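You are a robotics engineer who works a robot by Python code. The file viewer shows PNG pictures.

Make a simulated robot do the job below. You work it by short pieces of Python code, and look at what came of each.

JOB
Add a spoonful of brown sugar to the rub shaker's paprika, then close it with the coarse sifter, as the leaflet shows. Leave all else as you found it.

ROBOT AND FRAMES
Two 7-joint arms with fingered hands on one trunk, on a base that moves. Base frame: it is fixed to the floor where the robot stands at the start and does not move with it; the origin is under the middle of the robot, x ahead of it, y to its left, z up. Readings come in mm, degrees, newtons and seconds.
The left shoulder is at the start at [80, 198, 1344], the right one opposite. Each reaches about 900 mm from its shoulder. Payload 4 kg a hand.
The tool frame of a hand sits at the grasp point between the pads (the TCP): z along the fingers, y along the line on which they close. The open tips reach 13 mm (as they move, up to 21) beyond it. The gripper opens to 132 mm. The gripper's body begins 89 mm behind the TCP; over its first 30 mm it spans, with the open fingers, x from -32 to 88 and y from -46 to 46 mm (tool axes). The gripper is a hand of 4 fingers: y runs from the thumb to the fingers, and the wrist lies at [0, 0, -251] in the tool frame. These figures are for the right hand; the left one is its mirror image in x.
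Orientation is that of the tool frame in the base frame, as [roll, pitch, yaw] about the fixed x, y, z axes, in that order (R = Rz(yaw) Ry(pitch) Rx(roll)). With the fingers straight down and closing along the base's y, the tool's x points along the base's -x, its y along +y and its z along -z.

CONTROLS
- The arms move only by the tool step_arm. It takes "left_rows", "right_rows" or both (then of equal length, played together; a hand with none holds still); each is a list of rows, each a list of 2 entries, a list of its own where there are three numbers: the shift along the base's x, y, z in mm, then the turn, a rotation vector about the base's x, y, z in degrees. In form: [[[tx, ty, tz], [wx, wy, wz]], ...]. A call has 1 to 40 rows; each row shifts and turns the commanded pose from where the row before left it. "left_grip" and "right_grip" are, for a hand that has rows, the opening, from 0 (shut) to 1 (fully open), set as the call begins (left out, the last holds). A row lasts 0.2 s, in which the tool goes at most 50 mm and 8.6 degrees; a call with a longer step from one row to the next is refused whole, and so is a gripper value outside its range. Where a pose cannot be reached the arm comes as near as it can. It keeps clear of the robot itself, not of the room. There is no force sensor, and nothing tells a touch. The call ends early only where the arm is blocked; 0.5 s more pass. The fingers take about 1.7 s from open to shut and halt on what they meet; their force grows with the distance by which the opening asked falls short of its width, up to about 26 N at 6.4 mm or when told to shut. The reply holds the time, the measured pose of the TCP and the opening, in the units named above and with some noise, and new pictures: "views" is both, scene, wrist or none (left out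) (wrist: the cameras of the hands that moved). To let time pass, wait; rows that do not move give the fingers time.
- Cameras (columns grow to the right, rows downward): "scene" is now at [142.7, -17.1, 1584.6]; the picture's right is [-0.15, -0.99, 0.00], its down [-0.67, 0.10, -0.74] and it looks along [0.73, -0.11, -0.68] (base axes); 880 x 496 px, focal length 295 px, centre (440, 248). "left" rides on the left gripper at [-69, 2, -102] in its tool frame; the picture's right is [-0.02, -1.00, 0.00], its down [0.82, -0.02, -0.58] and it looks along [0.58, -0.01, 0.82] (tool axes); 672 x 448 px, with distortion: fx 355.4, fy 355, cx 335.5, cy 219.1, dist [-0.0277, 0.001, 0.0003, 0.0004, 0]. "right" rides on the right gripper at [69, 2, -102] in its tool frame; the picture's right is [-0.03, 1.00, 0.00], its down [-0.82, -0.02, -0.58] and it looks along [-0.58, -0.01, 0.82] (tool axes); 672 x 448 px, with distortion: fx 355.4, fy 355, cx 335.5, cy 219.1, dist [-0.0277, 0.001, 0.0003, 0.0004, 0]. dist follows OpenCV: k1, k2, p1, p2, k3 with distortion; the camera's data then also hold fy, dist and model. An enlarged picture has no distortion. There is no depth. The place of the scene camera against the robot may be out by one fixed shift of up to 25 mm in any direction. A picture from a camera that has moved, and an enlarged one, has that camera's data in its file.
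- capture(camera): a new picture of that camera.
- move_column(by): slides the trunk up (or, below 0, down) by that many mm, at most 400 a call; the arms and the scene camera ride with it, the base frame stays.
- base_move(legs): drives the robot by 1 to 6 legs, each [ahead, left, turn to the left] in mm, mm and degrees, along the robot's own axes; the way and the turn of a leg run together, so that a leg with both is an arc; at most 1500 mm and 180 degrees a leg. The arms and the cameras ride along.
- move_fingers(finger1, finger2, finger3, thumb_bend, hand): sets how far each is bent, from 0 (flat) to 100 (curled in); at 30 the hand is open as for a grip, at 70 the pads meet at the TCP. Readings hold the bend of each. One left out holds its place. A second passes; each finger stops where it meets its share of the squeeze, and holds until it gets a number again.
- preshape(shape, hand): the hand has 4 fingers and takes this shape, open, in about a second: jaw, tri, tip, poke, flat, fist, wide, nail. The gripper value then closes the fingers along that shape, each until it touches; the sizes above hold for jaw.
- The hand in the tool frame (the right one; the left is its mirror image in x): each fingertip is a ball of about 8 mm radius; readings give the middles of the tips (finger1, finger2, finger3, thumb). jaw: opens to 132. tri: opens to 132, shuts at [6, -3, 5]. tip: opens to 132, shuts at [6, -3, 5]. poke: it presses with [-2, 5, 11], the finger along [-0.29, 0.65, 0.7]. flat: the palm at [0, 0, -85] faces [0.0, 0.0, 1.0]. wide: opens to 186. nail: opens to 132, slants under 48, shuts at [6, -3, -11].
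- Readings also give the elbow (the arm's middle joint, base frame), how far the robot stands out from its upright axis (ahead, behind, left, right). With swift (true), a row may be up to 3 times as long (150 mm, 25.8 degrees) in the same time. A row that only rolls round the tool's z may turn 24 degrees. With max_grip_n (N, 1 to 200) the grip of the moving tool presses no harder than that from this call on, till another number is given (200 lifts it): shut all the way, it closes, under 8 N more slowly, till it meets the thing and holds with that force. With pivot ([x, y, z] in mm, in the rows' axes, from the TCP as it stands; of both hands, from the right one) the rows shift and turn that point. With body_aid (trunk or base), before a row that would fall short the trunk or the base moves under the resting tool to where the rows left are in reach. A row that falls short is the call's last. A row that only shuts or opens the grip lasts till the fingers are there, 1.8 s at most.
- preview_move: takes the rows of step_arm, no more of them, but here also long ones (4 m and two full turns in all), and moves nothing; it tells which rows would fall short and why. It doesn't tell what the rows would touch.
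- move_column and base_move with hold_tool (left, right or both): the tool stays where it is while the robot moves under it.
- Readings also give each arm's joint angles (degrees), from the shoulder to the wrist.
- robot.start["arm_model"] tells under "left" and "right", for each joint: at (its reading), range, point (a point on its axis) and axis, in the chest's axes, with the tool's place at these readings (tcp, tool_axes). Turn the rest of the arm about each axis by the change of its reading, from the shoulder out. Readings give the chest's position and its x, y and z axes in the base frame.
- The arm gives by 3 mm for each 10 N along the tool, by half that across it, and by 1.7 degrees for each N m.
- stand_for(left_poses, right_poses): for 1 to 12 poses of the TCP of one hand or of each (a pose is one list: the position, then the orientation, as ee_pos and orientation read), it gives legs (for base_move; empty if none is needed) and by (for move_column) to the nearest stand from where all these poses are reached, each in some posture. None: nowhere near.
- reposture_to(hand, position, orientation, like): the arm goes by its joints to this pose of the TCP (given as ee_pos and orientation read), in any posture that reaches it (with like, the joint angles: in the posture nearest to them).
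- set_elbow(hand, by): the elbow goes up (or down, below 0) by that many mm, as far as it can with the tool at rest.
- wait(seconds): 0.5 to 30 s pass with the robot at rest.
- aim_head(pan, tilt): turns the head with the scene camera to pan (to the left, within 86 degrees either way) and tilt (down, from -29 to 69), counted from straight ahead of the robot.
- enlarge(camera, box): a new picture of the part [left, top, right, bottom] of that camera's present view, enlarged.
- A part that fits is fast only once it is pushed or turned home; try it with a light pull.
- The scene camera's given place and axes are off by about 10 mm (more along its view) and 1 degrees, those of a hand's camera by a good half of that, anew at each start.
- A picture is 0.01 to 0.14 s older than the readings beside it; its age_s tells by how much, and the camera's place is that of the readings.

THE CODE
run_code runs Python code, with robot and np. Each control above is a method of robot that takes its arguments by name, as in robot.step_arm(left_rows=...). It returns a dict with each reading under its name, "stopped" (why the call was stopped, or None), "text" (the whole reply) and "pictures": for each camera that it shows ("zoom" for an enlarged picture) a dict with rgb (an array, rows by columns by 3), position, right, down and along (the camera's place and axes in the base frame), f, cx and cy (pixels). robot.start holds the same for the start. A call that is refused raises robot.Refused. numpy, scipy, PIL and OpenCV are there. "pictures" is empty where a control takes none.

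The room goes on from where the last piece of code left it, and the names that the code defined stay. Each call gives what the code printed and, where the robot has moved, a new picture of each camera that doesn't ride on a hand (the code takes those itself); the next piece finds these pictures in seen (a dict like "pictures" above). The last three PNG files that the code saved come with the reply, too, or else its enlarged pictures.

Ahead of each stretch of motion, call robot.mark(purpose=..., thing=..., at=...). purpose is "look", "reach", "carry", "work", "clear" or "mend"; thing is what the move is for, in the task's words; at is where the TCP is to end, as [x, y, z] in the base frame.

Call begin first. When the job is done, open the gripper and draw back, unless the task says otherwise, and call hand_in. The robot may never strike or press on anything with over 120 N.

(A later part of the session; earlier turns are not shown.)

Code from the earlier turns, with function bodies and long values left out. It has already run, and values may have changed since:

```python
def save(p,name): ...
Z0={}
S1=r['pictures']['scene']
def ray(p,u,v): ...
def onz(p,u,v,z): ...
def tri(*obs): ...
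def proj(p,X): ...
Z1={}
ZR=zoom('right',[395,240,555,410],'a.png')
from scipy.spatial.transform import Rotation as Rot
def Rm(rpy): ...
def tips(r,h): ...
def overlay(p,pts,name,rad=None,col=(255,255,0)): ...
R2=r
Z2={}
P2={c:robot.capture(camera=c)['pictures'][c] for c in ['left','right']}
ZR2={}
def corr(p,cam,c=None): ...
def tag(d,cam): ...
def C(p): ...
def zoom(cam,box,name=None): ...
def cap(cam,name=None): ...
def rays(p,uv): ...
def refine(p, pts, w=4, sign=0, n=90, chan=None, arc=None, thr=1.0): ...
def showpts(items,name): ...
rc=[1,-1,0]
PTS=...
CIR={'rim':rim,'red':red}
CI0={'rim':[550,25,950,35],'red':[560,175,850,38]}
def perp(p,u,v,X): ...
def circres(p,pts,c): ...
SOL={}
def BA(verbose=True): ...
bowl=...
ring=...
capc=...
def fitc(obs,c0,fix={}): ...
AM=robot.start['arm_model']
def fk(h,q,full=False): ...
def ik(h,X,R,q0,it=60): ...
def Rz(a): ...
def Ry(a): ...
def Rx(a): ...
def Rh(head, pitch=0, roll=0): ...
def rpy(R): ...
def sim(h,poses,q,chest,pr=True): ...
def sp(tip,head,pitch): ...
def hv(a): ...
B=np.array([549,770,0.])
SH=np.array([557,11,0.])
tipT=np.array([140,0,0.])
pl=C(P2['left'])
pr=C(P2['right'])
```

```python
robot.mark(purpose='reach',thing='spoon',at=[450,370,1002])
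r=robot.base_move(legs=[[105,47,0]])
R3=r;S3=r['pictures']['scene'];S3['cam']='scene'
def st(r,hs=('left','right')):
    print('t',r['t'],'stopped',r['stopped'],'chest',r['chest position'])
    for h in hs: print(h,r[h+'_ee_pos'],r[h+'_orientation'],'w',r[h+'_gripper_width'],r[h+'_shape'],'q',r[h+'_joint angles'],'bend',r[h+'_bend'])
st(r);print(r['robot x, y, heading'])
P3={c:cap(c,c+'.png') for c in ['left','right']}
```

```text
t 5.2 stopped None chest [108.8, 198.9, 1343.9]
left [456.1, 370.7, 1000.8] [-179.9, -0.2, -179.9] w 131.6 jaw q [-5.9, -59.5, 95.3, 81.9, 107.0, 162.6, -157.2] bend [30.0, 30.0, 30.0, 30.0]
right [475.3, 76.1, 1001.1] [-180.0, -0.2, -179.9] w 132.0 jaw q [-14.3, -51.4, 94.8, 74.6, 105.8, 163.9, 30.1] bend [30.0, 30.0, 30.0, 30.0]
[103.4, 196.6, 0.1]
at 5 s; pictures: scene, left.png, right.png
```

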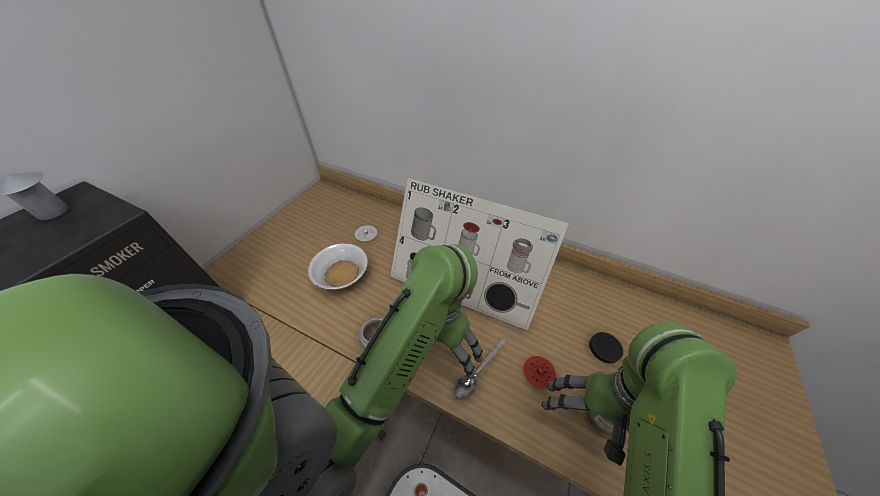

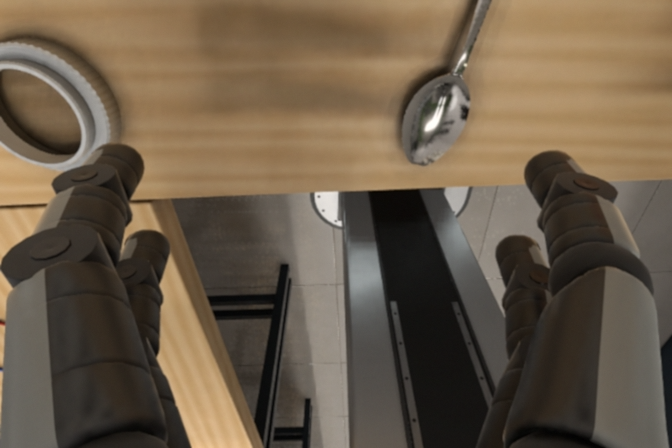

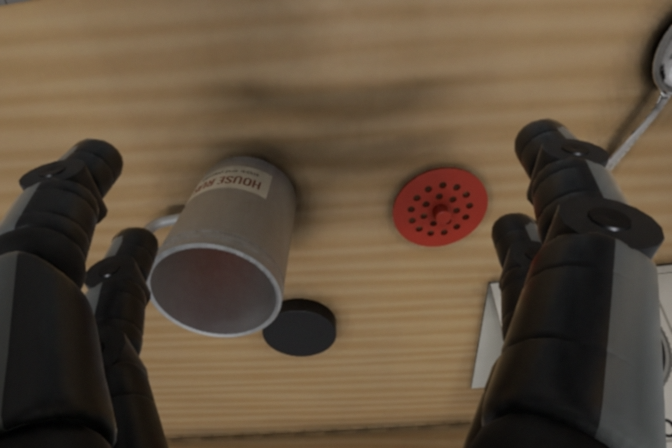

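```python
Z3={};ZL3={};ZR3={}
Z3['spoon']=zoom('scene',[420,330,550,405],'a.png')
ZL3['spoon']=zoom('left',[320,0,575,170],'b.png')
ZR3['spoon']=zoom('right',[432,15,672,175],'c.png')
Z3['bowl']=zoom('scene',[295,225,405,297]);Z3['red']=zoom('scene',[515,325,635,400])
ZL3['ring']=zoom('left',[0,25,225,175])
ZR3['shaker']=zoom('right',[100,150,400,360]);ZR3['red']=zoom('right',[375,160,510,250])
```

```text
at 5 s; pictures: a.png, b.png, c.png
```

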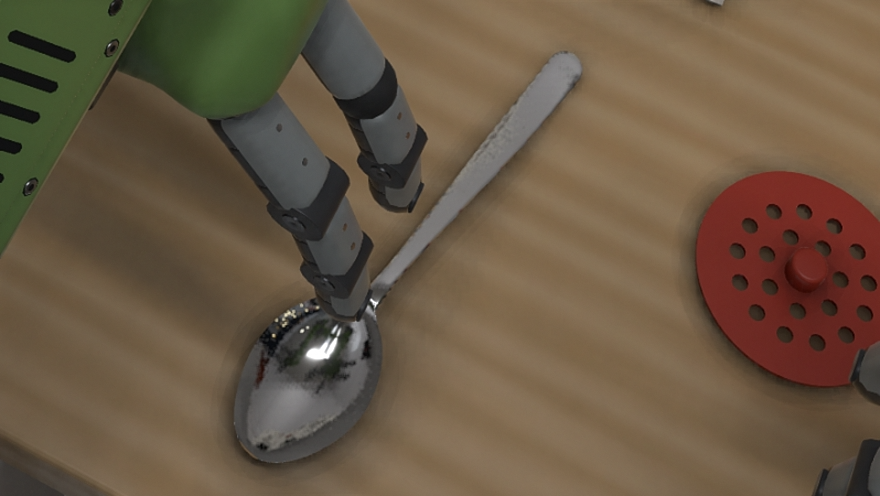

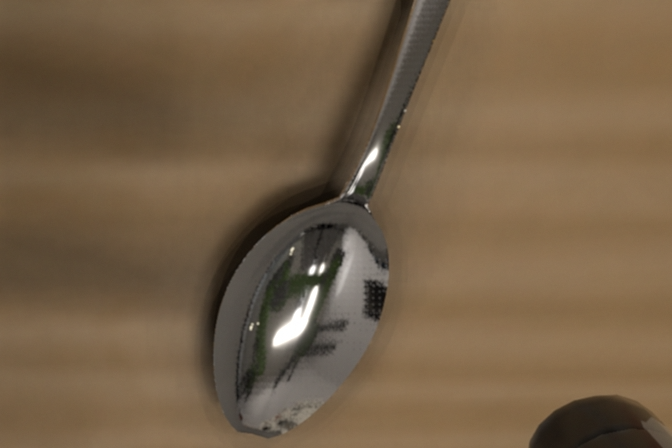

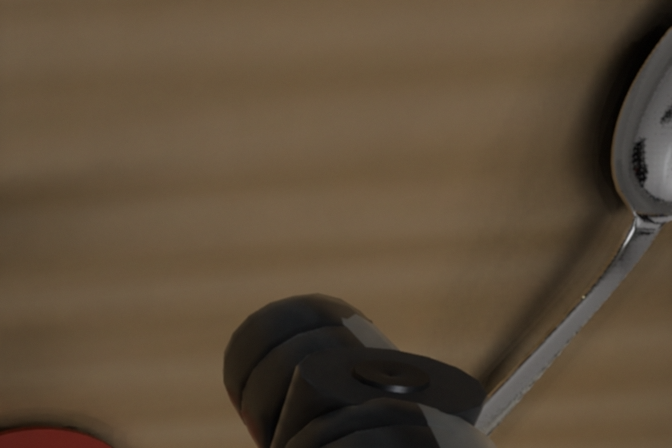

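```python
def autoc(p,c,**kw):
    t=np.linspace(0,2*np.pi,24,endpoint=False)
    uv=proj(C(p),np.stack([c[0]+c[3]*np.cos(t),c[1]+c[3]*np.sin(t),0*t+c[2]],1))
    q=refine(p,uv,**kw)
    if len(q)>20 and kw.get('arc') is None:
        kw['w']=3;q=refine(p,q,**kw)
    return (p,q)
n1=autoc(ZR3['shaker'],SOL['rim'],sign=1,w=6)
n2=autoc(ZR3['red'],SOL['red'],sign=-1,chan=rc,w=8)
n3=autoc(Z3['bowl'],[549,769.7,918.9,83.7],sign=-1,w=8,arc=lambda u,v:v<300)
n4=autoc(Z3['red'],SOL['red'],sign=-1,chan=rc,w=6,arc=lambda u,v:v<340)
showpts([n1,n2,n3,n4],'a.png');save(ZL3['ring'],'b.png')
```

```text
at 5 s; pictures: a.png, b.png
```

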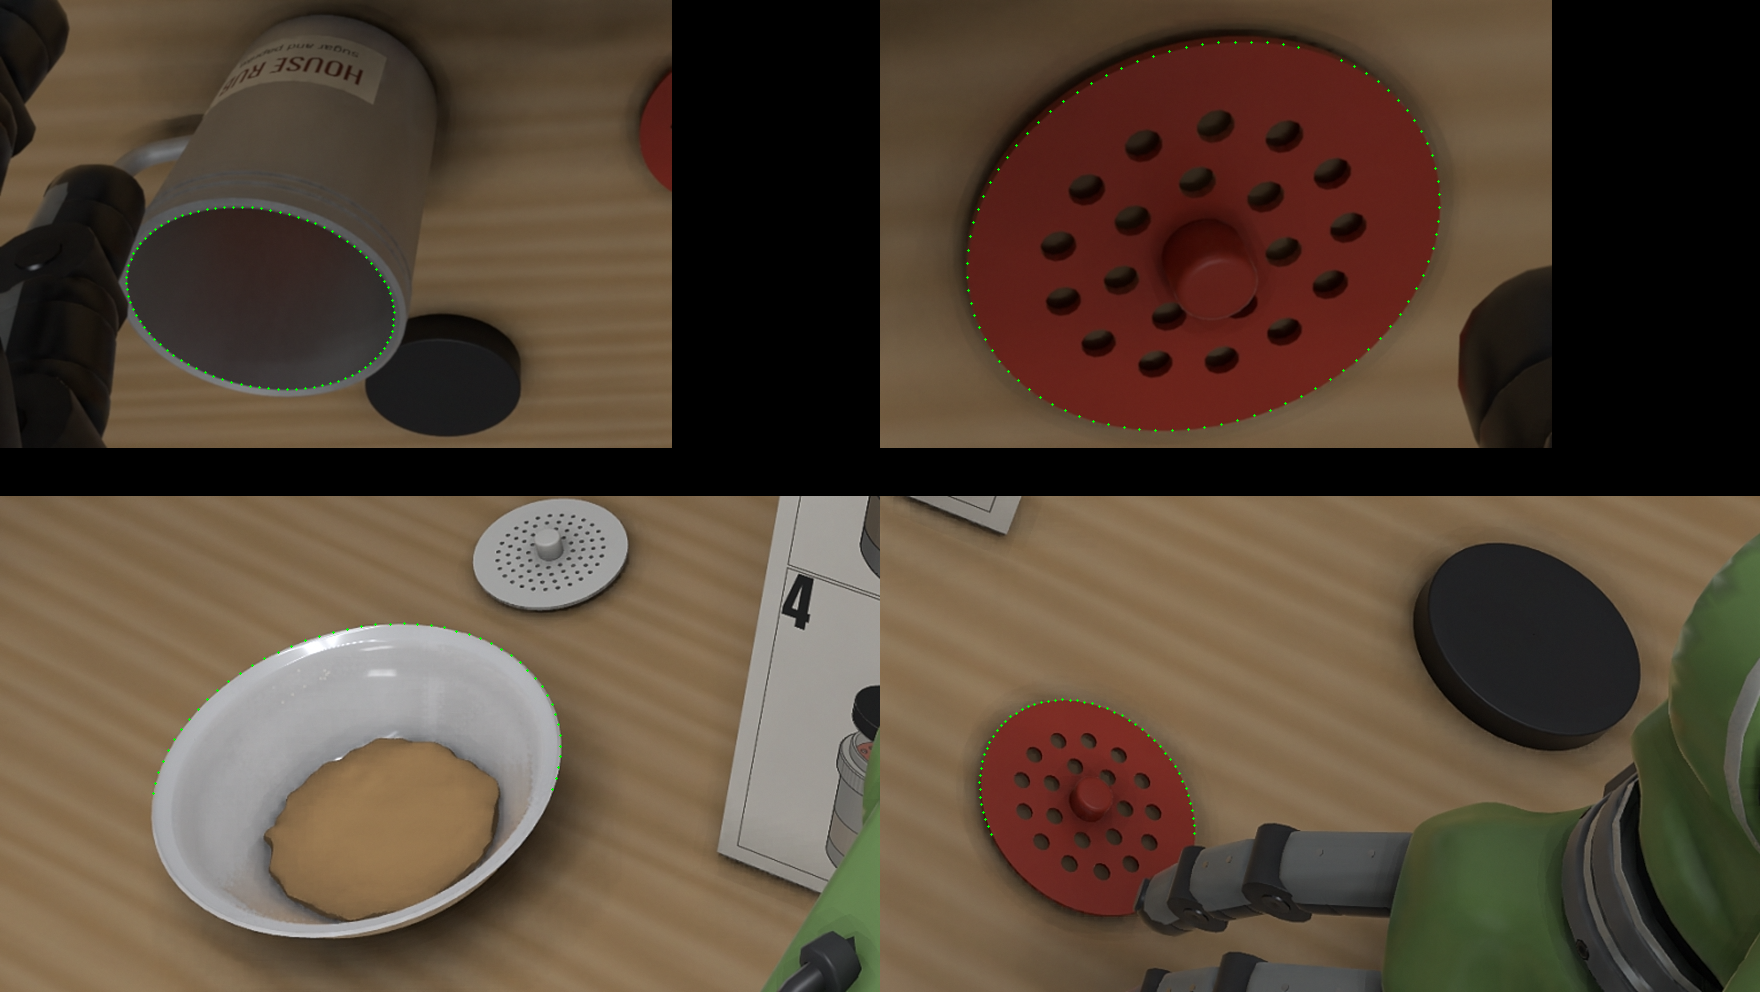

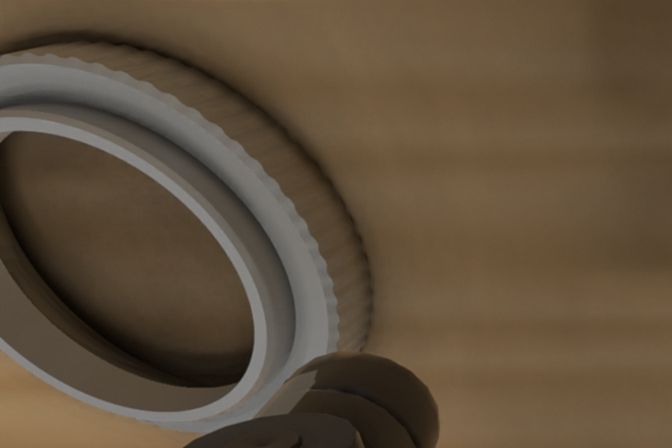

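```python
CIR['rim'].append(n1);CIR['red']+=[n2,n4];CIR['bowl']=bowl+[n3];CI0['bowl']=[549,770,919,84]
lr=(ZL3['ring'],refine(ZL3['ring'],[(15,131),(80,143),(150,181),(210,232),(245,290),(255,340),(238,385),(180,411),(100,400),(30,361)],sign=1,w=5))
ring3=(Z2['ring'],refine(Z2['ring'],[(435,112),(302,220),(400,306),(532,205),(345,137),(500,135),(495,272),(325,278)],sign=1,w=4))
CIR['ring']=ring+[lr,ring3];CI0['ring']=[449,562,891,31]
cp=(ZR3['shaker'],refine(ZR3['shaker'],[(365,385),(385,417),(445,436),(505,415),(521,385),(500,355),(445,338),(390,353)],sign=1,w=4,arc=lambda u,v:v>392))
cp2=(Z3['red'],refine(Z3['red'],[(615,47),(548,108),(760,170),(685,240),(570,62),(710,85),(740,220),(590,200)],sign=1,w=5,arc=lambda u,v:v<70+0.55*(u-560)))
CIR['cap']=capc+[cp,cp2];CI0['cap']=[714,38,876,38]
PTS['TL'].append((ZR3['shaker'],375,104));PTS['BL'].append((ZR3['shaker'],386,57))
PTS['knob']+=[(ZR3['red'],335,286),(Z3['red'],213,299),(Z3['spoon'],811,265)]
PTS['fineknob'].append((Z3['bowl'],547,41));PTS['leafBL'].append((Z3['bowl'],718,357));PTS['leafBR'].append((Z3['red'],126,37))
PTS['neck']=[(ZL3['spoon'],353,204),(ZR3['spoon'],653,217),(Z2['spoon'],262,286)]
PTS['stip']=[(ZL3['spoon'],256,435),(Z3['spoon'],260,459)]
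BA()
showpts([lr,ring3,cp,cp2],'a.png')
```

```text
TR [529.1 -16.7 910.4] [np.float64(1.3), np.float64(0.4), np.float64(0.5), np.float64(0.7)]
TL [526.4  36.6 910.4] [np.float64(0.4), np.float64(0.3), np.float64(0.4), np.float64(0.3), np.float64(0.6)]
BL [525.5  36.5 881.8] [np.float64(0.3), np.float64(0.8), np.float64(0.7), np.float64(0.5), np.float64(0.2)]
BR [528.2 -16.4 882.3] [np.float64(1.0), np.float64(1.3), np.float64(0.5), np.float64(0.7)]
knob [570.8 164.3 876.1] [np.float64(0.8), np.float64(0.9), np.float64(0.8), np.float64(0.1), np.float64(0.3), np.float64(0.7), np.float64(0.7)]
fineknob [728.1 823.8 874. ] [np.float64(0.3), np.float64(1.3), np.float64(0.4), np.float64(0.6)]
leafBL [617.3 639.9 867. ] [np.float64(0.3), np.float64(0.6), np.float64(0.3), np.float64(0.0)]
leafBR [659.3 223.9 863.1] [np.float64(0.5), np.float64(0.3), np.float64(0.1)]
neck [477.7 296.  877.1] [np.float64(0.6), np.float64(0.5), np.float64(0.5)]
stip [415.3 307.  873.1] [np.float64(1.1), np.float64(1.4)]
rim [555.2  11.6 965.6  34.9] [np.float64(0.05), np.float64(0.12), np.float64(0.12), np.float64(0.23), np.float64(0.18)]
red [570.3 164.2 866.7  38. ] [np.float64(0.1), np.float64(0.13), np.float64(0.1), np.float64(0.19), np.float64(0.13), np.float64(0.12)]
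bowl [550.6 770.6 915.2  83.9] [np.float64(0.22), np.float64(0.21), np.float64(0.17), np.float64(0.21), np.float64(0.14)]
ring [449.9 562.3 888.7  30.9] [np.float64(0.03), np.float64(0.12), np.float64(0.06), np.float64(0.1)]
cap [712.4  37.  875.3  37.8] [np.float64(0.16), np.float64(0.13), np.float64(0.11), np.float64(0.26), np.float64(0.09)]
known [[-0.6, -0.4], [0.6, 0.6], [0.3, 0.1], [-0.2, 0.3], [0.8, 0.1], [-0.0, 1.1], [-0.6, 1.4], [-1.3, -0.8], [-0.8, 0.2], [-1.2, 1.7], [-2.5, 1.6], [-1.9, 1.6]]
{'scene': [-0.08, 0.53, -0.08, 4.23, -1.48, -5.01, 2.07, 4.56, 11.89], 'left': [0.06, -0.08, 0.21, 0.28, -3.61, -4.59], 'right': [-0.16, -0.32, 1.01, 8.87, 2.21, 0.22]}
sd [0.04 0.05 0.03 1.23 5.09 5.17 0.9  1.28 7.26 0.42 0.31 0.27 1.25 1.18 0.94 0.11 0.13 0.09 0.77 0.68 1.01] [1.2 0.8 1.6]
at 5 s; pictures: a.png
```

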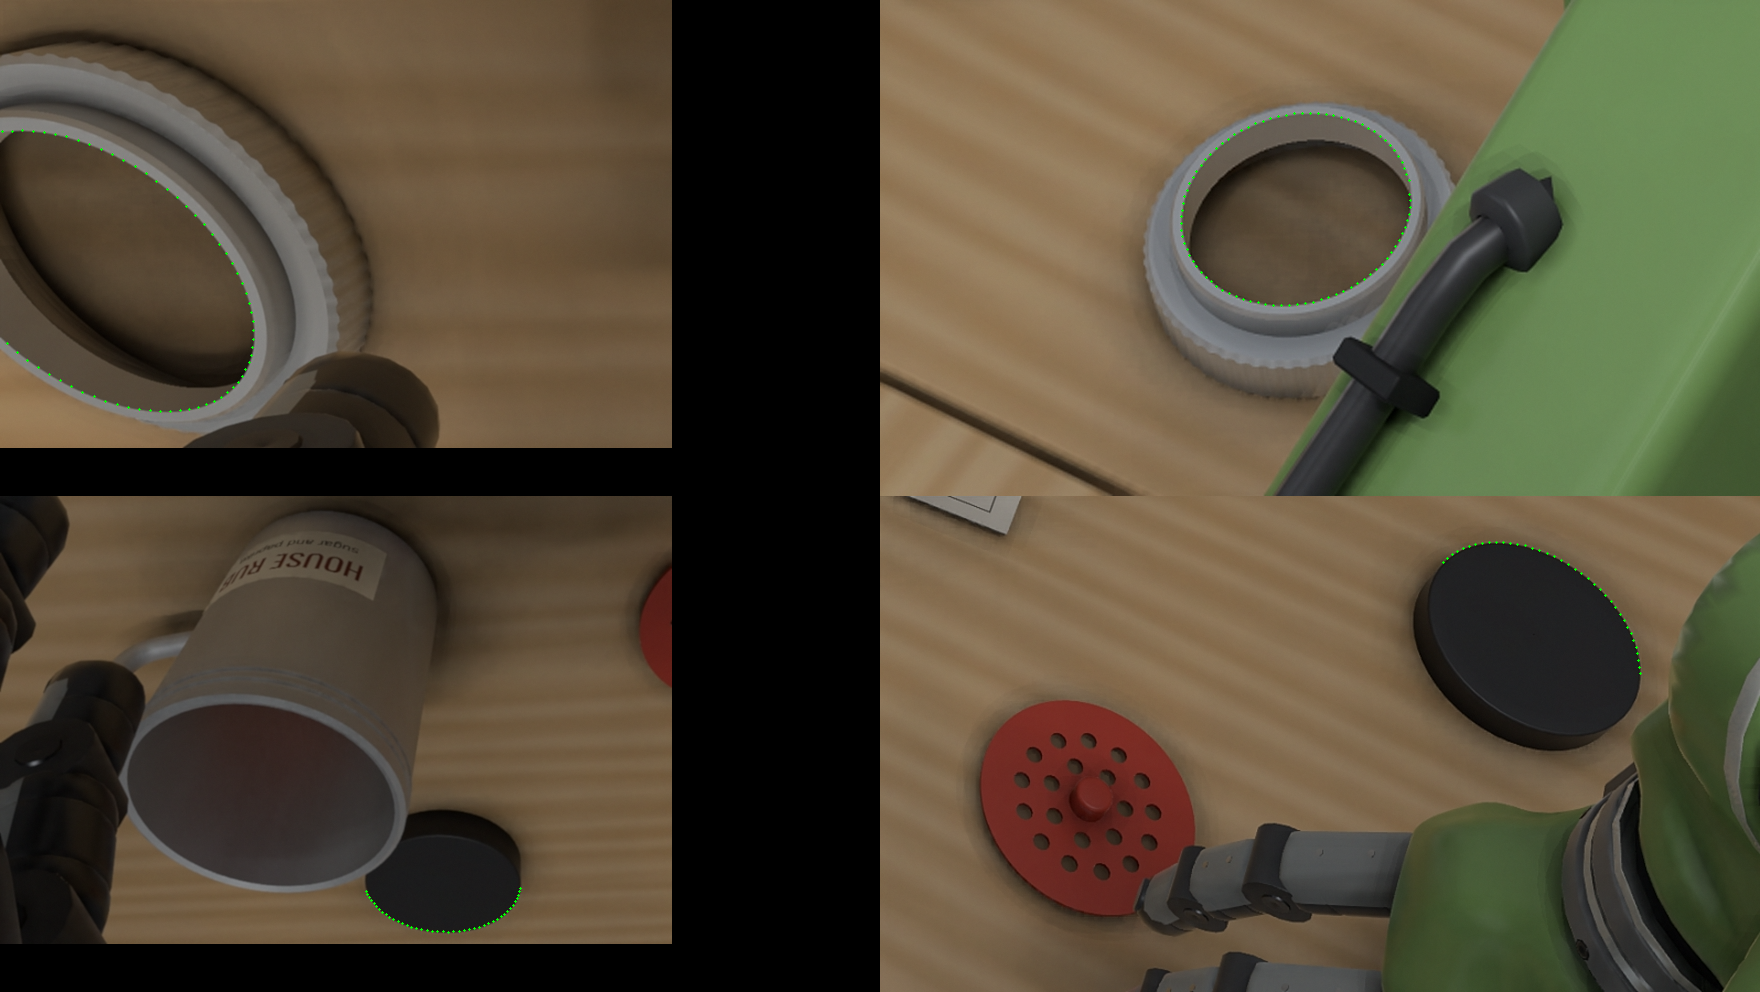

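```python
# table height from bottoms of ring, cap, shaker
rg=SOL['ring']
print('ring shoulder',fitc([(ZL3['ring'],[(60,56),(130,74),(200,113),(260,170),(305,235),(333,300)]),(Z2['ring'],[(265,260),(290,325),(350,360),(400,367)]),(Z0['ring'],[(610,100),(626,160),(580,260),(480,360),(360,420),(260,418)])],[rg[0],rg[1],880,43],{0:rg[0],1:rg[1]}))
c,_=fitc([(ZL3['ring'],[(85,42),(160,58),(240,103),(310,165),(355,230),(373,295)]),(Z2['ring'],[(300,352),(350,385),(420,397)]),(Z0['ring'],[(660,165),(635,250),(550,355),(440,425),(350,447)])],[rg[0],rg[1],862,43],{0:rg[0],1:rg[1]});print('ring bottom',c,_)
cc=SOL['cap']
print('cap bottom',fitc([(ZR3['shaker'],[(420,316),(445,314),(480,320),(510,339)]),(Z3['red'],[(560,188),(600,230),(670,254),(720,244)]),(Z0['shaker'],[(300,138),(355,160),(410,143)])],[cc[0],cc[1],862,38],{0:cc[0],1:cc[1],3:cc[3]}))
cc=SOL['rim']
print('shaker bottom',fitc([(ZR2['shaker'],[(270,58),(300,43),(340,38),(390,47),(425,70)]),(Z0['shaker'],[(380,424),(425,438),(480,420)])],[cc[0],cc[1],862,38],{0:cc[0],1:cc[1],3:38}))
# spoon plane
e0=onz(C(Z3['spoon']),571,55,866);e1=onz(C(Z2['spoon']),463,72,866);print('end',e0,e1,tri((C(Z3['spoon']),572,54),(C(Z2['spoon']),463,71),(C(Z0['mid']),439,181)))
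A=SOL['stip'];d=(A-e0)[:2];d/=np.linalg.norm(d);print('head',np.degrees(np.arctan2(d[1],d[0])))
nrm=np.array([-d[1],d[0],0]);print('neck off',(SOL['neck']-A)@nrm)
def onplane(p,u,v,A,n):
    o,dd=ray(C(p),u,v);return o+dd*((A-o)@n)/(dd@n)
A0=A+nrm*((SOL['neck']-A)@nrm)*0.5
for uv in [(650,222),(635,248),(615,277),(590,305),(560,338),(525,378),(490,418)]:
    X=onplane(ZR3['spoon'],*uv,A0,nrm);print(uv,X,round((X-A)[:2]@d,1))
for uv in [(380,290),(420,240),(460,192),(500,143),(540,97),(565,66)]:
    X=onplane(Z3['spoon'],*uv,A0,nrm);print('scene',uv,X,round((X-A)[:2]@d,1))
for a,b in [((489,139),(513,158)),((520,98),(546,119)),((448,189),(465,204))]:
    print('w',(onz(C(Z3['spoon']),*a,870)-onz(C(Z3['spoon']),*b,870))@nrm)
print('bowl w',(onz(C(ZL3['spoon']),236,275,875)-A0)@nrm,(onz(C(ZL3['spoon']),384,310,875)-A0)@nrm)
```

```text
ring shoulder (array([449.89, 562.27, 877.09,  42.84]), 0.48)
ring bottom [449.89 562.27 861.33  42.93] 0.51
cap bottom (array([712.41,  37.02, 860.52,  37.82]), 0.61)
shaker bottom (array([555.19,  11.59, 864.06,  38.  ]), 0.6)
end [607.5  268.05 866.  ] [607.2  266.83 866.  ] (array([616.43, 268.13, 850.44]), [0.3, 1.3, 1.1])
head 168.54098617137515
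neck off -1.5786925038403827
(650, 222) [478.27 295.05 878.65] -64.1
(635, 248) [484.   293.89 879.37] -69.9
(615, 277) [490.81 292.51 879.41] -76.9
(590, 305) [498.13 291.02 878.03] -84.3
(560, 338) [507.27 289.17 876.18] -93.7
(525, 378) [518.92 286.81 874.16] -105.6
(490, 418) [531.43 284.28 872.  ] -118.3
scene (380, 290) [484.05 293.88 880.22] -70.0
scene (420, 240) [508.1  289.   877.58] -94.5
scene (460, 192) [533.93 283.77 871.41] -120.9
scene (500, 143) [560.65 278.35 866.69] -148.1
scene (540, 97) [590.22 272.36 856.27] -178.3
scene (565, 66) [608.39 268.67 853.64] -196.8
w -10.919357769687174
w -12.087181529814163
w -7.947186430588302
bowl w -21.658167301357413 18.557575335374317
at 5 s; pictures: none, as the robot has not moved
```

```python
TZ0=861.5
print('top corner',tri((C(Z0['shaker']),581,249),(C(Z1['shaker']),694,389),(C(ZR2['shaker']),127,285),(C(ZR),172,298)))
print('low corner',tri((C(Z0['shaker']),577,304),(C(Z1['shaker']),657,431),(C(ZR2['shaker']),160,171),(C(ZR),163,180)))
print('top root',tri((C(Z0['shaker']),510,256),(C(Z1['shaker']),624,352),(C(ZR2['shaker']),213,289),(C(ZR),288,304)))
print('low root',tri((C(Z0['shaker']),514,325),(C(Z1['shaker']),582,414),(C(ZR2['shaker']),236,153),(C(ZR),241,160)))
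CH=np.array(R3['chest position'])
def Rside(head,tilt): # right hand, z along heading, tilted down, camera below
    return Rh(head+180,90-tilt)
print(Rside(80,30))
for head,tilt in((80,30),(70,30),(85,30)):
    R=Rside(head,tilt);G=np.array([555,-57,910.])
    print(head,tilt)
    sim('right',[([470,-60,1020],Rside(30,70)),(G-R[:,2]*90,R),(G,R),(G-R[:,2]*60,R),([600,-80,1020],Rside(40,70)),([712,37,950],Rside(10,90)),([712,37,870],Rside(10,90)),([555,11,1010],Rside(10,90))],R3['right_joint angles'],CH)
```

```text
top corner (array([559.79, -59.67, 933.91]), [0.6, 1.1, 2.2, 0.7])
low corner (array([559.49, -56.91, 888.54]), [0.7, 2.0, 0.4, 2.2])
top root (array([555.8 , -28.17, 940.59]), [0.9, 1.7, 0.6, 1.9])
low root (array([555.2 , -27.9 , 884.09]), [0.7, 0.9, 0.4, 1.4])
[[-0.09 -0.98  0.15]
 [-0.49  0.17  0.85]
 [-0.87  0.   -0.5 ]]
80 30
[ 470.  -60. 1020.] [ 27. -59.  83.  99. 141. 144. -15.] 0.0 elb [ 150.   21. 1120.]
[ 541. -134.  955.] [  48.    1.   70.   12.  158.  163. -101.] 0.0 elb [ 304. -127. 1154.]
[555. -57. 910.] [ 39.   1.  31.  62. 164. 163. -86.] 3.7 elb [ 283.  -76. 1053.]
[ 546. -108.  940.] [ 45.  -3.  62.  27. 160. 163. -96.] 0.0 elb [ 296. -108. 1122.]
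[ 600.  -80. 1020.] [ 22. -18.  69.  74. 136. 152. -26.] 0.0 elb [ 284.  -36. 1108.]
[712.  37. 950.] [ -4.  22.  36.  51. 125. 142.  29.] 0.0 elb [ 413.   17. 1133.]
[712.  37. 870.] [ -4.  25.  23.  52. 137. 124.  41.] 0.0 elb [ 406.   16. 1105.]
[ 555.   11. 1010.] [ -2. -30.  92.  56. 107. 163.   8.] 0.0 elb [ 268.    3. 1151.]
70 30
[ 470.  -60. 1020.] [ 27. -59.  83.  99. 141. 144. -15.] 0.0 elb [ 150.   21. 1120.]
[ 528. -130.  955.] [ 52. -12.  65.  38. 163. 163. -89.] 0.0 elb [ 264.  -95. 1109.]
[555. -57. 910.] [ 41.  -0.  25.  75. 163. 163. -77.] 31.6 elb [ 266.  -66. 1039.]
[ 537. -106.  940.] [ 48. -10.  54.  50. 163. 163. -85.] 27.4 elb [ 264.  -83. 1084.]
[ 600.  -80. 1020.] [ 22. -11.  58.  83. 126. 164. -34.] 5.1 elb [ 293.  -40. 1091.]
[712.  37. 950.] [ -4.  29.  20.  65. 118. 150.  22.] 0.0 elb [ 418.   17. 1113.]
[712.  37. 870.] [ -4.  31.   7.  64. 134. 128.  38.] 0.0 elb [ 407.   16. 1091.]
[ 555.   11. 1010.] [ -2. -30.  91.  57. 106. 164.   7.] 0.0 elb [ 269.    3. 1150.]
85 30
[ 470.  -60. 1020.] [ 27. -59.  83.  99. 141. 144. -15.] 0.0 elb [ 150.   21. 1120.]
[ 548. -135.  955.] [  46.    3.   65.   17.  158.  162. -100.] 19.5 elb [ 310. -126. 1145.]
[555. -57. 910.] [ 38.  -1.  45.  44. 163. 161. -92.] 0.0 elb [ 298.  -85. 1081.]
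[ 550. -109.  940.] [  44.    3.   63.   17.  156.  164. -103.] 0.0 elb [ 316. -120. 1141.]
[ 600.  -80. 1020.] [ 22. -21.  75.  69. 139. 147. -22.] 0.0 elb [ 279.  -35. 1118.]
[712.  37. 950.] [ -4.  20.  43.  45. 128. 138.  31.] 0.0 elb [ 411.   17. 1142.]
[712.  37. 870.] [ -4.  22.  29.  46. 138. 122.  42.] 0.0 elb [ 406.   16. 1114.]
[ 555.   11. 1010.] [ -2. -31.  93.  55. 108. 161.  10.] 0.0 elb [ 268.    3. 1153.]
at 5 s; pictures: none, as the robot has not moved
```

```python
def pose(r,h): return np.array(r[h+'_ee_pos'],float),Rm(r[h+'_orientation'])
def longrows(p0,ps):
    rows=[];x,R=p0
    for X,Q in ps:
        rows.append([list(map(float,np.array(X)-x)),list(map(float,Rot.from_matrix(Q@R.T).as_rotvec(degrees=True)))]);x,R=np.array(X,float),Q
    return rows
for head,tilt in((85,35),(85,42),(78,40)):
    R=Rside(head,tilt);G=np.array([558,-60,910.])
    ps=[([480,-70,1015],Rside(30,72)),(G-R[:,2]*90,R),(G,R)]
    print(head,tilt);sim('right',ps,R3['right_joint angles'],CH)
    print(robot.preview_move(right_rows=longrows(pose(R3,'right'),ps))['text'])
```

```text
85 35
[ 480.  -70. 1015.] [ 26. -57.  86.  93. 139. 144. -16.] 0.0 elb [ 163.   13. 1123.]
[ 552. -133.  962.] [  45.    5.   72.    7.  154.  161. -102.] 0.0 elb [ 320. -128. 1173.]
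[558. -60. 910.] [ 37.  -4.  52.  42. 164. 156. -87.] 0.0 elb [ 297.  -81. 1091.]
right hand would fall short: row 1, 2, 3 (row 1: the arm would meet the robot's body; short by 65.0 mm and 15.0 degrees; another posture of the arm reaches the last pose; with body_aid the robot looks for a place from which the rows are in reach)
right fingertips at the last pose, as now bent (base frame): [[480.0, -61.0, 894.0], [482.0, -40.0, 923.0], [630.0, -53.0, 923.0], [628.0, -74.0, 894.0]]
85 42
[ 480.  -70. 1015.] [ 26. -57.  86.  93. 139. 144. -16.] 0.0 elb [ 163.   13. 1123.]
[ 552. -127.  970.] [ 42.  -3.  80.  13. 152. 159. -96.] 0.0 elb [ 309. -108. 1173.]
[558. -60. 910.] [ 35. -10.  61.  41. 163. 150. -81.] 0.0 elb [ 291.  -71. 1103.]
right hand would fall short: row 1, 2, 3 (row 1: the arm would meet the robot's body; short by 65.0 mm and 15.0 degrees; another posture of the arm reaches the last pose; with body_aid the robot looks for a place from which the rows are in reach)
right fingertips at the last pose, as now bent (base frame): [[480.0, -63.0, 895.0], [482.0, -39.0, 922.0], [630.0, -52.0, 922.0], [628.0, -76.0, 895.0]]
78 40
[ 480.  -70. 1015.] [ 26. -57.  86.  93. 139. 144. -16.] 0.0 elb [ 163.   13. 1123.]
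[ 544. -127.  968.] [ 45. -10.  79.  23. 157. 158. -90.] 0.0 elb [ 287.  -99. 1152.]
[558. -60. 910.] [ 37.  -5.  37.  67. 164. 155. -75.] 0.0 elb [ 273.  -63. 1055.]
right hand would fall short: row 1, 2, 3 (row 1: the arm would meet the robot's body; short by 65.0 mm and 15.0 degrees; another posture of the arm reaches the last pose; with body_aid the robot looks for a place from which the rows are in reach)
right fingertips at the last pose, as now bent (base frame): [[481.0, -53.0, 894.0], [485.0, -31.0, 922.0], [630.0, -61.0, 922.0], [625.0, -84.0, 895.0]]
at 5 s; pictures: scene
```

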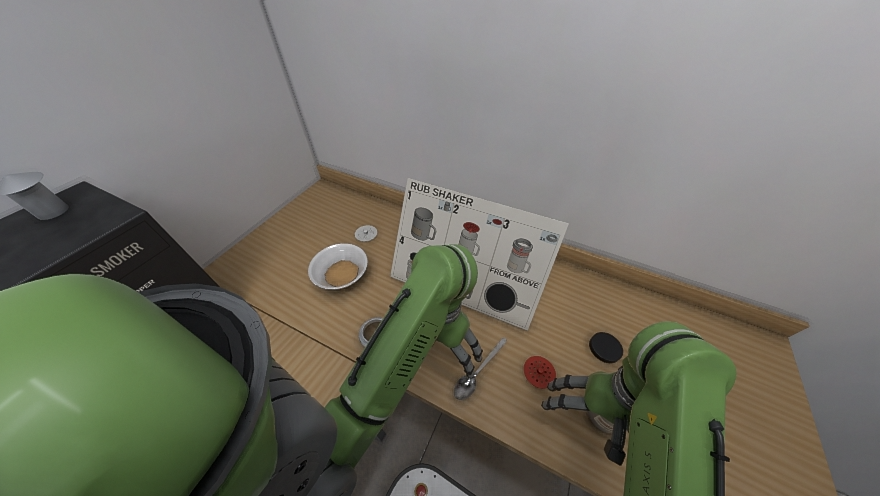

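```python
for head,tilt,w1 in((85,38,([545,-60,1015],Rside(25,85))),(85,38,([560,-110,1010],Rside(45,68))),(80,42,([560,-110,1010],Rside(45,68)))):
    R=Rside(head,tilt);G=np.array([558,-60,910.])
    ps=[w1,(G-R[:,2]*90,R),(G,R)]
    print(head,tilt);sim('right',ps,R3['right_joint angles'],CH)
    print(robot.preview_move(right_rows=longrows(pose(R3,'right'),ps))['text'])
HEAD0=168.5
dsp=hv(HEAD0);Gs=A0-dsp*103;Gs[2]=878
print(Gs)
print(robot.preview_move(left_rows=longrows(pose(R3,'left'),[(Gs+[0,0,45],Rh(HEAD0,-6)),(Gs,Rh(HEAD0,-6)),(Gs+[30,50,80],Rh(180,-6))]))['text'])
sim('left',[(Gs+[0,0,45],Rh(HEAD0,-6)),(Gs,Rh(HEAD0,-6)),(Gs+[30,50,80],Rh(180,-6))],R3['left_joint angles'],CH)
```

```text
85 38
[ 545.  -60. 1015.] [ 12. -37.  95.  61. 119. 153.  -9.] 0.0 elb [ 246.  -11. 1151.]
[ 552. -131.  965.] [ 44.   1.  76.   9. 153. 160. -99.] 0.0 elb [ 315. -120. 1174.]
[558. -60. 910.] [ 36.  -6.  55.  42. 163. 154. -84.] 0.0 elb [ 294.  -76. 1094.]
right hand would fall short: row 1 (row 1: the arm would meet the robot's body; short by 32.0 mm and 5.0 degrees; another posture of the arm reaches the last pose; with body_aid the robot looks for a place from which the rows are in reach)
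right fingertips at the last pose, as now bent (base frame): [[480.0, -62.0, 894.0], [482.0, -40.0, 923.0], [630.0, -52.0, 923.0], [628.0, -74.0, 894.0]]
85 38
[ 560. -110. 1010.] [ 30. -32.  86.  64. 146. 143. -32.] 0.0 elb [ 246.  -32. 1132.]
[ 552. -131.  965.] [ 44.   1.  76.  10. 153. 160. -99.] 0.0 elb [ 315. -120. 1173.]
[558. -60. 910.] [ 36.  -6.  55.  43. 163. 154. -85.] 0.0 elb [ 294.  -76. 1093.]
right hand would fall short: row 1, 2, 3 (row 1: the arm would meet the robot's body; short by 114.0 mm and 28.0 degrees; another posture of the arm reaches the last pose; with body_aid the robot looks for a place from which the rows are in reach)
right fingertips at the last pose, as now bent (base frame): [[480.0, -62.0, 894.0], [482.0, -40.0, 923.0], [630.0, -52.0, 923.0], [628.0, -74.0, 894.0]]
80 42
[ 560. -110. 1010.] [ 30. -32.  86.  64. 146. 143. -32.] 0.0 elb [ 246.  -32. 1132.]
[ 546. -126.  970.] [ 44.  -9.  80.  21. 155. 158. -91.] 0.0 elb [ 292.  -98. 1159.]
[558. -60. 910.] [ 36.  -9.  49.  58. 163. 152. -76.] 0.0 elb [ 277.  -63. 1072.]
right hand would fall short: row 1, 2, 3 (row 1: the arm would meet the robot's body; short by 114.0 mm and 28.0 degrees; another posture of the arm reaches the last pose; with body_aid the robot looks for a place from which the rows are in reach)
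right fingertips at the last pose, as now bent (base frame): [[480.0, -56.0, 895.0], [484.0, -33.0, 922.0], [630.0, -58.0, 922.0], [626.0, -82.0, 895.0]]
[516.41 287.24 878.  ]
every row is in reach
left fingertips at the last pose, as now bent (base frame): [[560.0, 409.0, 953.0], [524.0, 409.0, 957.0], [524.0, 261.0, 957.0], [560.0, 261.0, 953.0]]
[516. 287. 923.] [ -18.  -26.   73.   63.  114.  156. -150.] 0.0 elb [ 257.  374. 1104.]
[516. 287. 878.] [ -18.  -22.   60.   68.  122.  147. -142.] 0.0 elb [ 254.  375. 1078.]
[546. 337. 958.] [  -9.  -24.   81.   55.  109.  162. -153.] 0.0 elb [ 279.  382. 1129.]
at 5 s; pictures: scene
```

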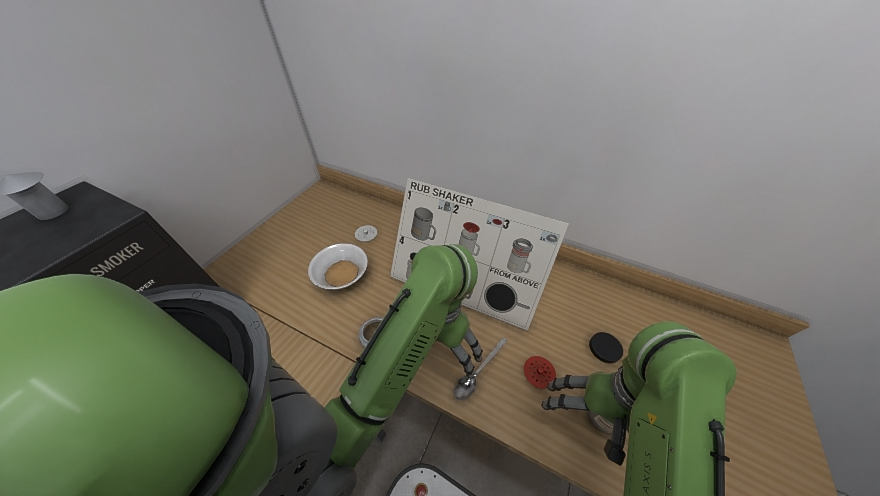

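```python
R=Rside(83,40);G=np.array([558,-60,910.])
for w in ([([575,30,1018],Rside(12,90)),([610,-70,1015],Rside(42,76))],[([560,20,1018],Rside(15,90)),([590,-80,1012],Rside(48,72))]):
    ps=w+[(G-R[:,2]*95,R),(G,R)]
    sim('right',ps,R3['right_joint angles'],CH)
    print(robot.preview_move(right_rows=longrows(pose(R3,'right'),ps))['text'])
```

```text
[ 575.   30. 1018.] [ -4. -24.  92.  49. 109. 161.  11.] 1.2 elb [ 288.    9. 1162.]
[ 610.  -70. 1015.] [ 17. -20.  83.  55. 136. 144. -20.] 0.0 elb [ 292.  -30. 1143.]
[ 549. -132.  971.] [ 44.  -3.  79.  14. 153. 160. -97.] 0.0 elb [ 306. -112. 1170.]
[558. -60. 910.] [ 36.  -8.  53.  49. 163. 153. -81.] 0.0 elb [ 286.  -70. 1085.]
every row is in reach
right fingertips at the last pose, as now bent (base frame): [[480.0, -60.0, 894.0], [483.0, -37.0, 922.0], [630.0, -55.0, 922.0], [627.0, -78.0, 895.0]]
[ 560.   20. 1018.] [ -3. -29.  94.  52. 107. 162.   5.] 2.1 elb [ 273.    6. 1160.]
[ 590.  -80. 1012.] [ 22. -24.  83.  60. 140. 145. -30.] 0.0 elb [ 274.  -33. 1135.]
[ 549. -132.  971.] [ 44.  -3.  78.  15. 152. 161. -97.] 0.0 elb [ 306. -112. 1169.]
[558. -60. 910.] [ 36.  -7.  52.  50. 163. 154. -81.] 0.0 elb [ 286.  -70. 1083.]
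every row is in reach
right fingertips at the last pose, as now bent (base frame): [[480.0, -60.0, 894.0], [483.0, -37.0, 922.0], [630.0, -55.0, 922.0], [627.0, -78.0, 894.0]]
at 5 s; pictures: scene
```

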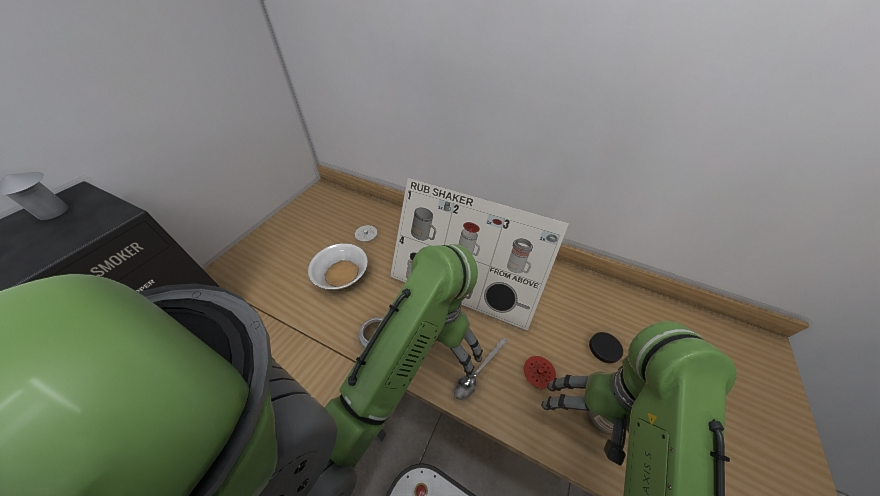

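```python
from scipy.interpolate import PchipInterpolator, CubicSpline
from scipy.spatial.transform import RotationSpline, Slerp
CMD={h:pose(R3,h) for h in('left','right')}
def path(p0,ps,v=40,w=7,n=None,ease=2,tool=None):
    # smooth path through poses; tool: point in the tool frame that is interpolated
    tool=np.zeros(3) if tool is None else np.array(tool,float)
    Ps=[p0]+[(np.array(X,float),R) for X,R in ps]
    Xs=np.array([X+R@tool for X,R in Ps]);Rs=Rot.from_matrix(np.array([R for X,R in Ps]))
    dl=[max(np.linalg.norm(Xs[i+1]-Xs[i])/v,np.degrees((Rs[i+1]*Rs[i].inv()).magnitude())/w,1e-3) for i in range(len(ps))]
    t=np.r_[0,np.cumsum(dl)]
    fx=PchipInterpolator(t,Xs);fr=PchipInterpolator(t,(Rs*Rs[0].inv()).as_rotvec())
    tt=np.linspace(0,t[-1],400);RR=Rot.from_rotvec(fr(tt))*Rs[0];XX=fx(tt)-RR.apply(tool)
    ds=np.maximum(np.linalg.norm(np.diff(XX,axis=0),axis=1)/v,np.degrees((RR[1:]*RR[:-1].inv()).magnitude())/w)+1e-9
    s=np.r_[0,np.cumsum(ds)]
    if n is None: n=max(1,int(np.ceil(s[-1]+(ease if s[-1]>1 else 0))))
    k=np.arange(n);wt=np.minimum(1,np.minimum(k+1,n-k)/(ease+1.));u=np.cumsum(wt)/wt.sum()*s[-1]
    tu=np.interp(u,s,tt);Ro=Rot.from_rotvec(fr(tu))*Rs[0];Xo=fx(tu)-Ro.apply(tool)
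    return [(Xo[i],Ro[i].as_matrix()) for i in range(n)]
LAST=None
def play(left=None,right=None,lg=None,rg=None,show=True,**kw):
    global LAST
    a={}
    if left is not None and right is not None:
        n=max(len(left),len(right));left=left+[left[-1]]*(n-len(left));right=right+[right[-1]]*(n-len(right))
    if left is not None: a['left_rows']=longrows(CMD['left'],left)
    if right is not None: a['right_rows']=longrows(CMD['right'],right)
    if lg is not None:a['left_grip']=float(lg)
    if rg is not None:a['right_grip']=float(rg)
    r=robot.step_arm(**a,**kw);LAST=r
    for h,p in(('left',left),('right',right)):
        if p is not None:
            CMD[h]=p[-1];X,R=pose(r,h)
            print(h,'rows',len(p),'err',(X-p[-1][0]).round(1),Rot.from_matrix(R@p[-1][1].T).as_rotvec(degrees=True).round(1))
    if show: st(r,[h for h,p in(('left',left),('right',right)) if p is not None])
    if r['stopped'] or 'short' in r['text']: print(r['text'])
    return r
def pv(left=None,right=None):
    a={}
    if left is not None: a['left_rows']=longrows(CMD['left'],left)
    if right is not None: a['right_rows']=longrows(CMD['right'],right)
    print(robot.preview_move(**a)['text'])
RH=Rside(83,40);GH=np.array([558,-60,910.])
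pr_=path(CMD['right'],[([560,20,1018],Rside(15,90)),([590,-80,1012],Rside(48,72)),(GH-RH[:,2]*95,RH)])
pl_=path(CMD['left'],[(Gs+[0,0,42],Rh(HEAD0,-6))],n=len(pr_))
print(len(pr_));pv(pl_,pr_)
robot.mark(purpose='reach',thing='spoon',at=list(map(float,Gs+[0,0,42])))
R4=play(pl_,pr_,lg=22/132)
print(R4['left_fingertips'])
P4={c:cap(c,c+'.png') for c in ['left','right']}
```

```text
17
every row is in reach
left fingertips at the last pose, as now bent (base frame): [[544.0, 354.0, 915.0], [509.0, 361.0, 919.0], [479.0, 216.0, 918.0], [514.0, 209.0, 915.0]]
right fingertips at the last pose, as now bent (base frame): [[471.0, -132.0, 955.0], [474.0, -109.0, 983.0], [621.0, -127.0, 983.0], [618.0, -150.0, 955.0]]
left rows 17 err [-6.  -3.   1.8] [0.  0.  0.1]
right rows 17 err [-3.3 -2.2  1.1] [ 0.2 -0.3 -0.1]
t 9.8 stopped None chest [106.2, 197.2, 1352.2]
left [510.4, 284.2, 921.8] [180.0, -6.0, 168.6] w 21.8 jaw q [-18.3, -29.2, 77.3, 58.4, 121.3, 147.0, -142.3] bend [64.0, 64.0, 64.0, 64.0]
right [545.8, -134.4, 972.2] [-179.6, 50.2, -96.8] w 132.0 jaw q [44.2, -3.4, 76.4, 17.2, 152.0, 161.4, -97.7] bend [30.0, 30.0, 30.0, 30.0]
[[-17.7, 19.2, 4.5], [17.8, 19.4, 4.5], [18.4, -18.2, 4.6], [-18.7, -19.0, 6.0]]
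at 10 s; pictures: scene, left.png, right.png
```

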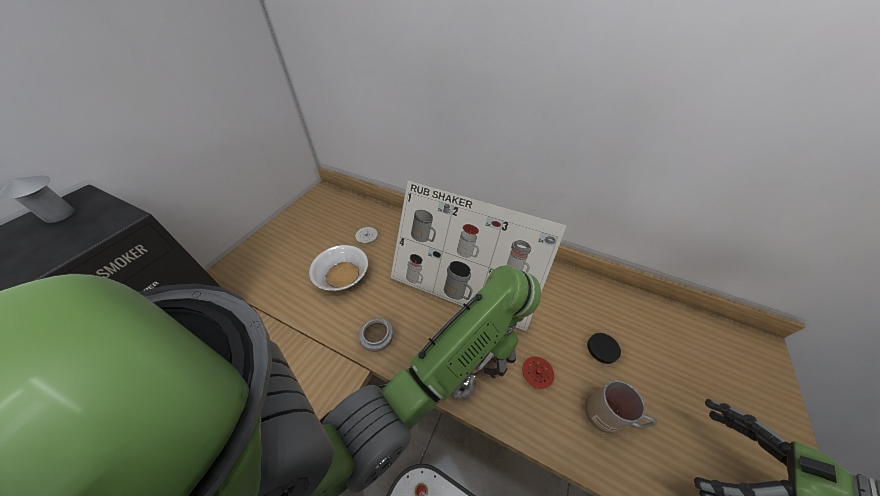

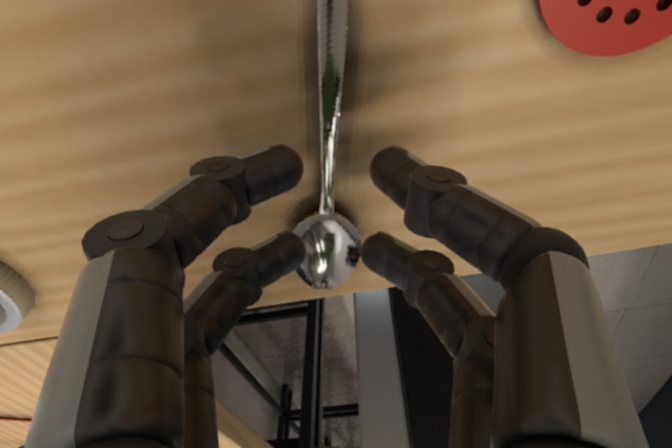

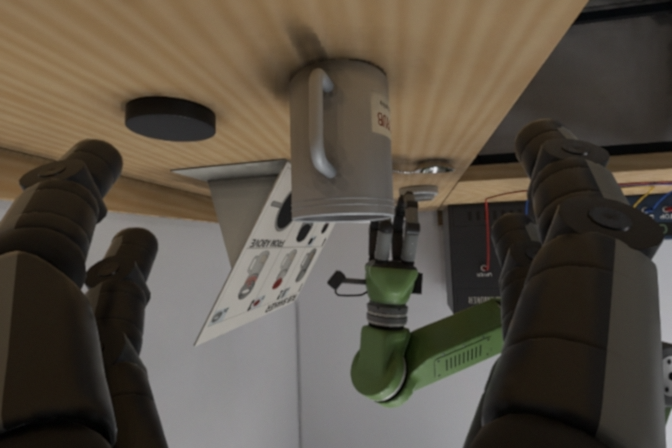

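```python
ZL4={};ZR4={};Z4={}
ZL4['h']=zoom('left',[215,0,455,160],'a.png')
ZL4['b']=zoom('left',[215,135,455,295],'b.png')
ZR4['spoon']=zoom('right',[365,140,485,220],'c.png')
ZR4['shaker']=zoom('right',[205,50,475,230])
Z4['ring']=zoom('scene',[335,310,420,360]);Z4['shaker']=zoom('scene',[570,375,680,440]);Z4['red']=zoom('scene',[500,325,640,400])
print(ZL4['h']['position'],P4['left']['position'],ZL3['ring']['position'],P3['left']['position'])
```

```text
[ 589.5  271.1 1015.2] [ 589.5  271.1 1015.2] [ 524.4  371.7 1102.8] [ 524.4  371.7 1102.8]
at 10 s; pictures: a.png, b.png, c.png
```

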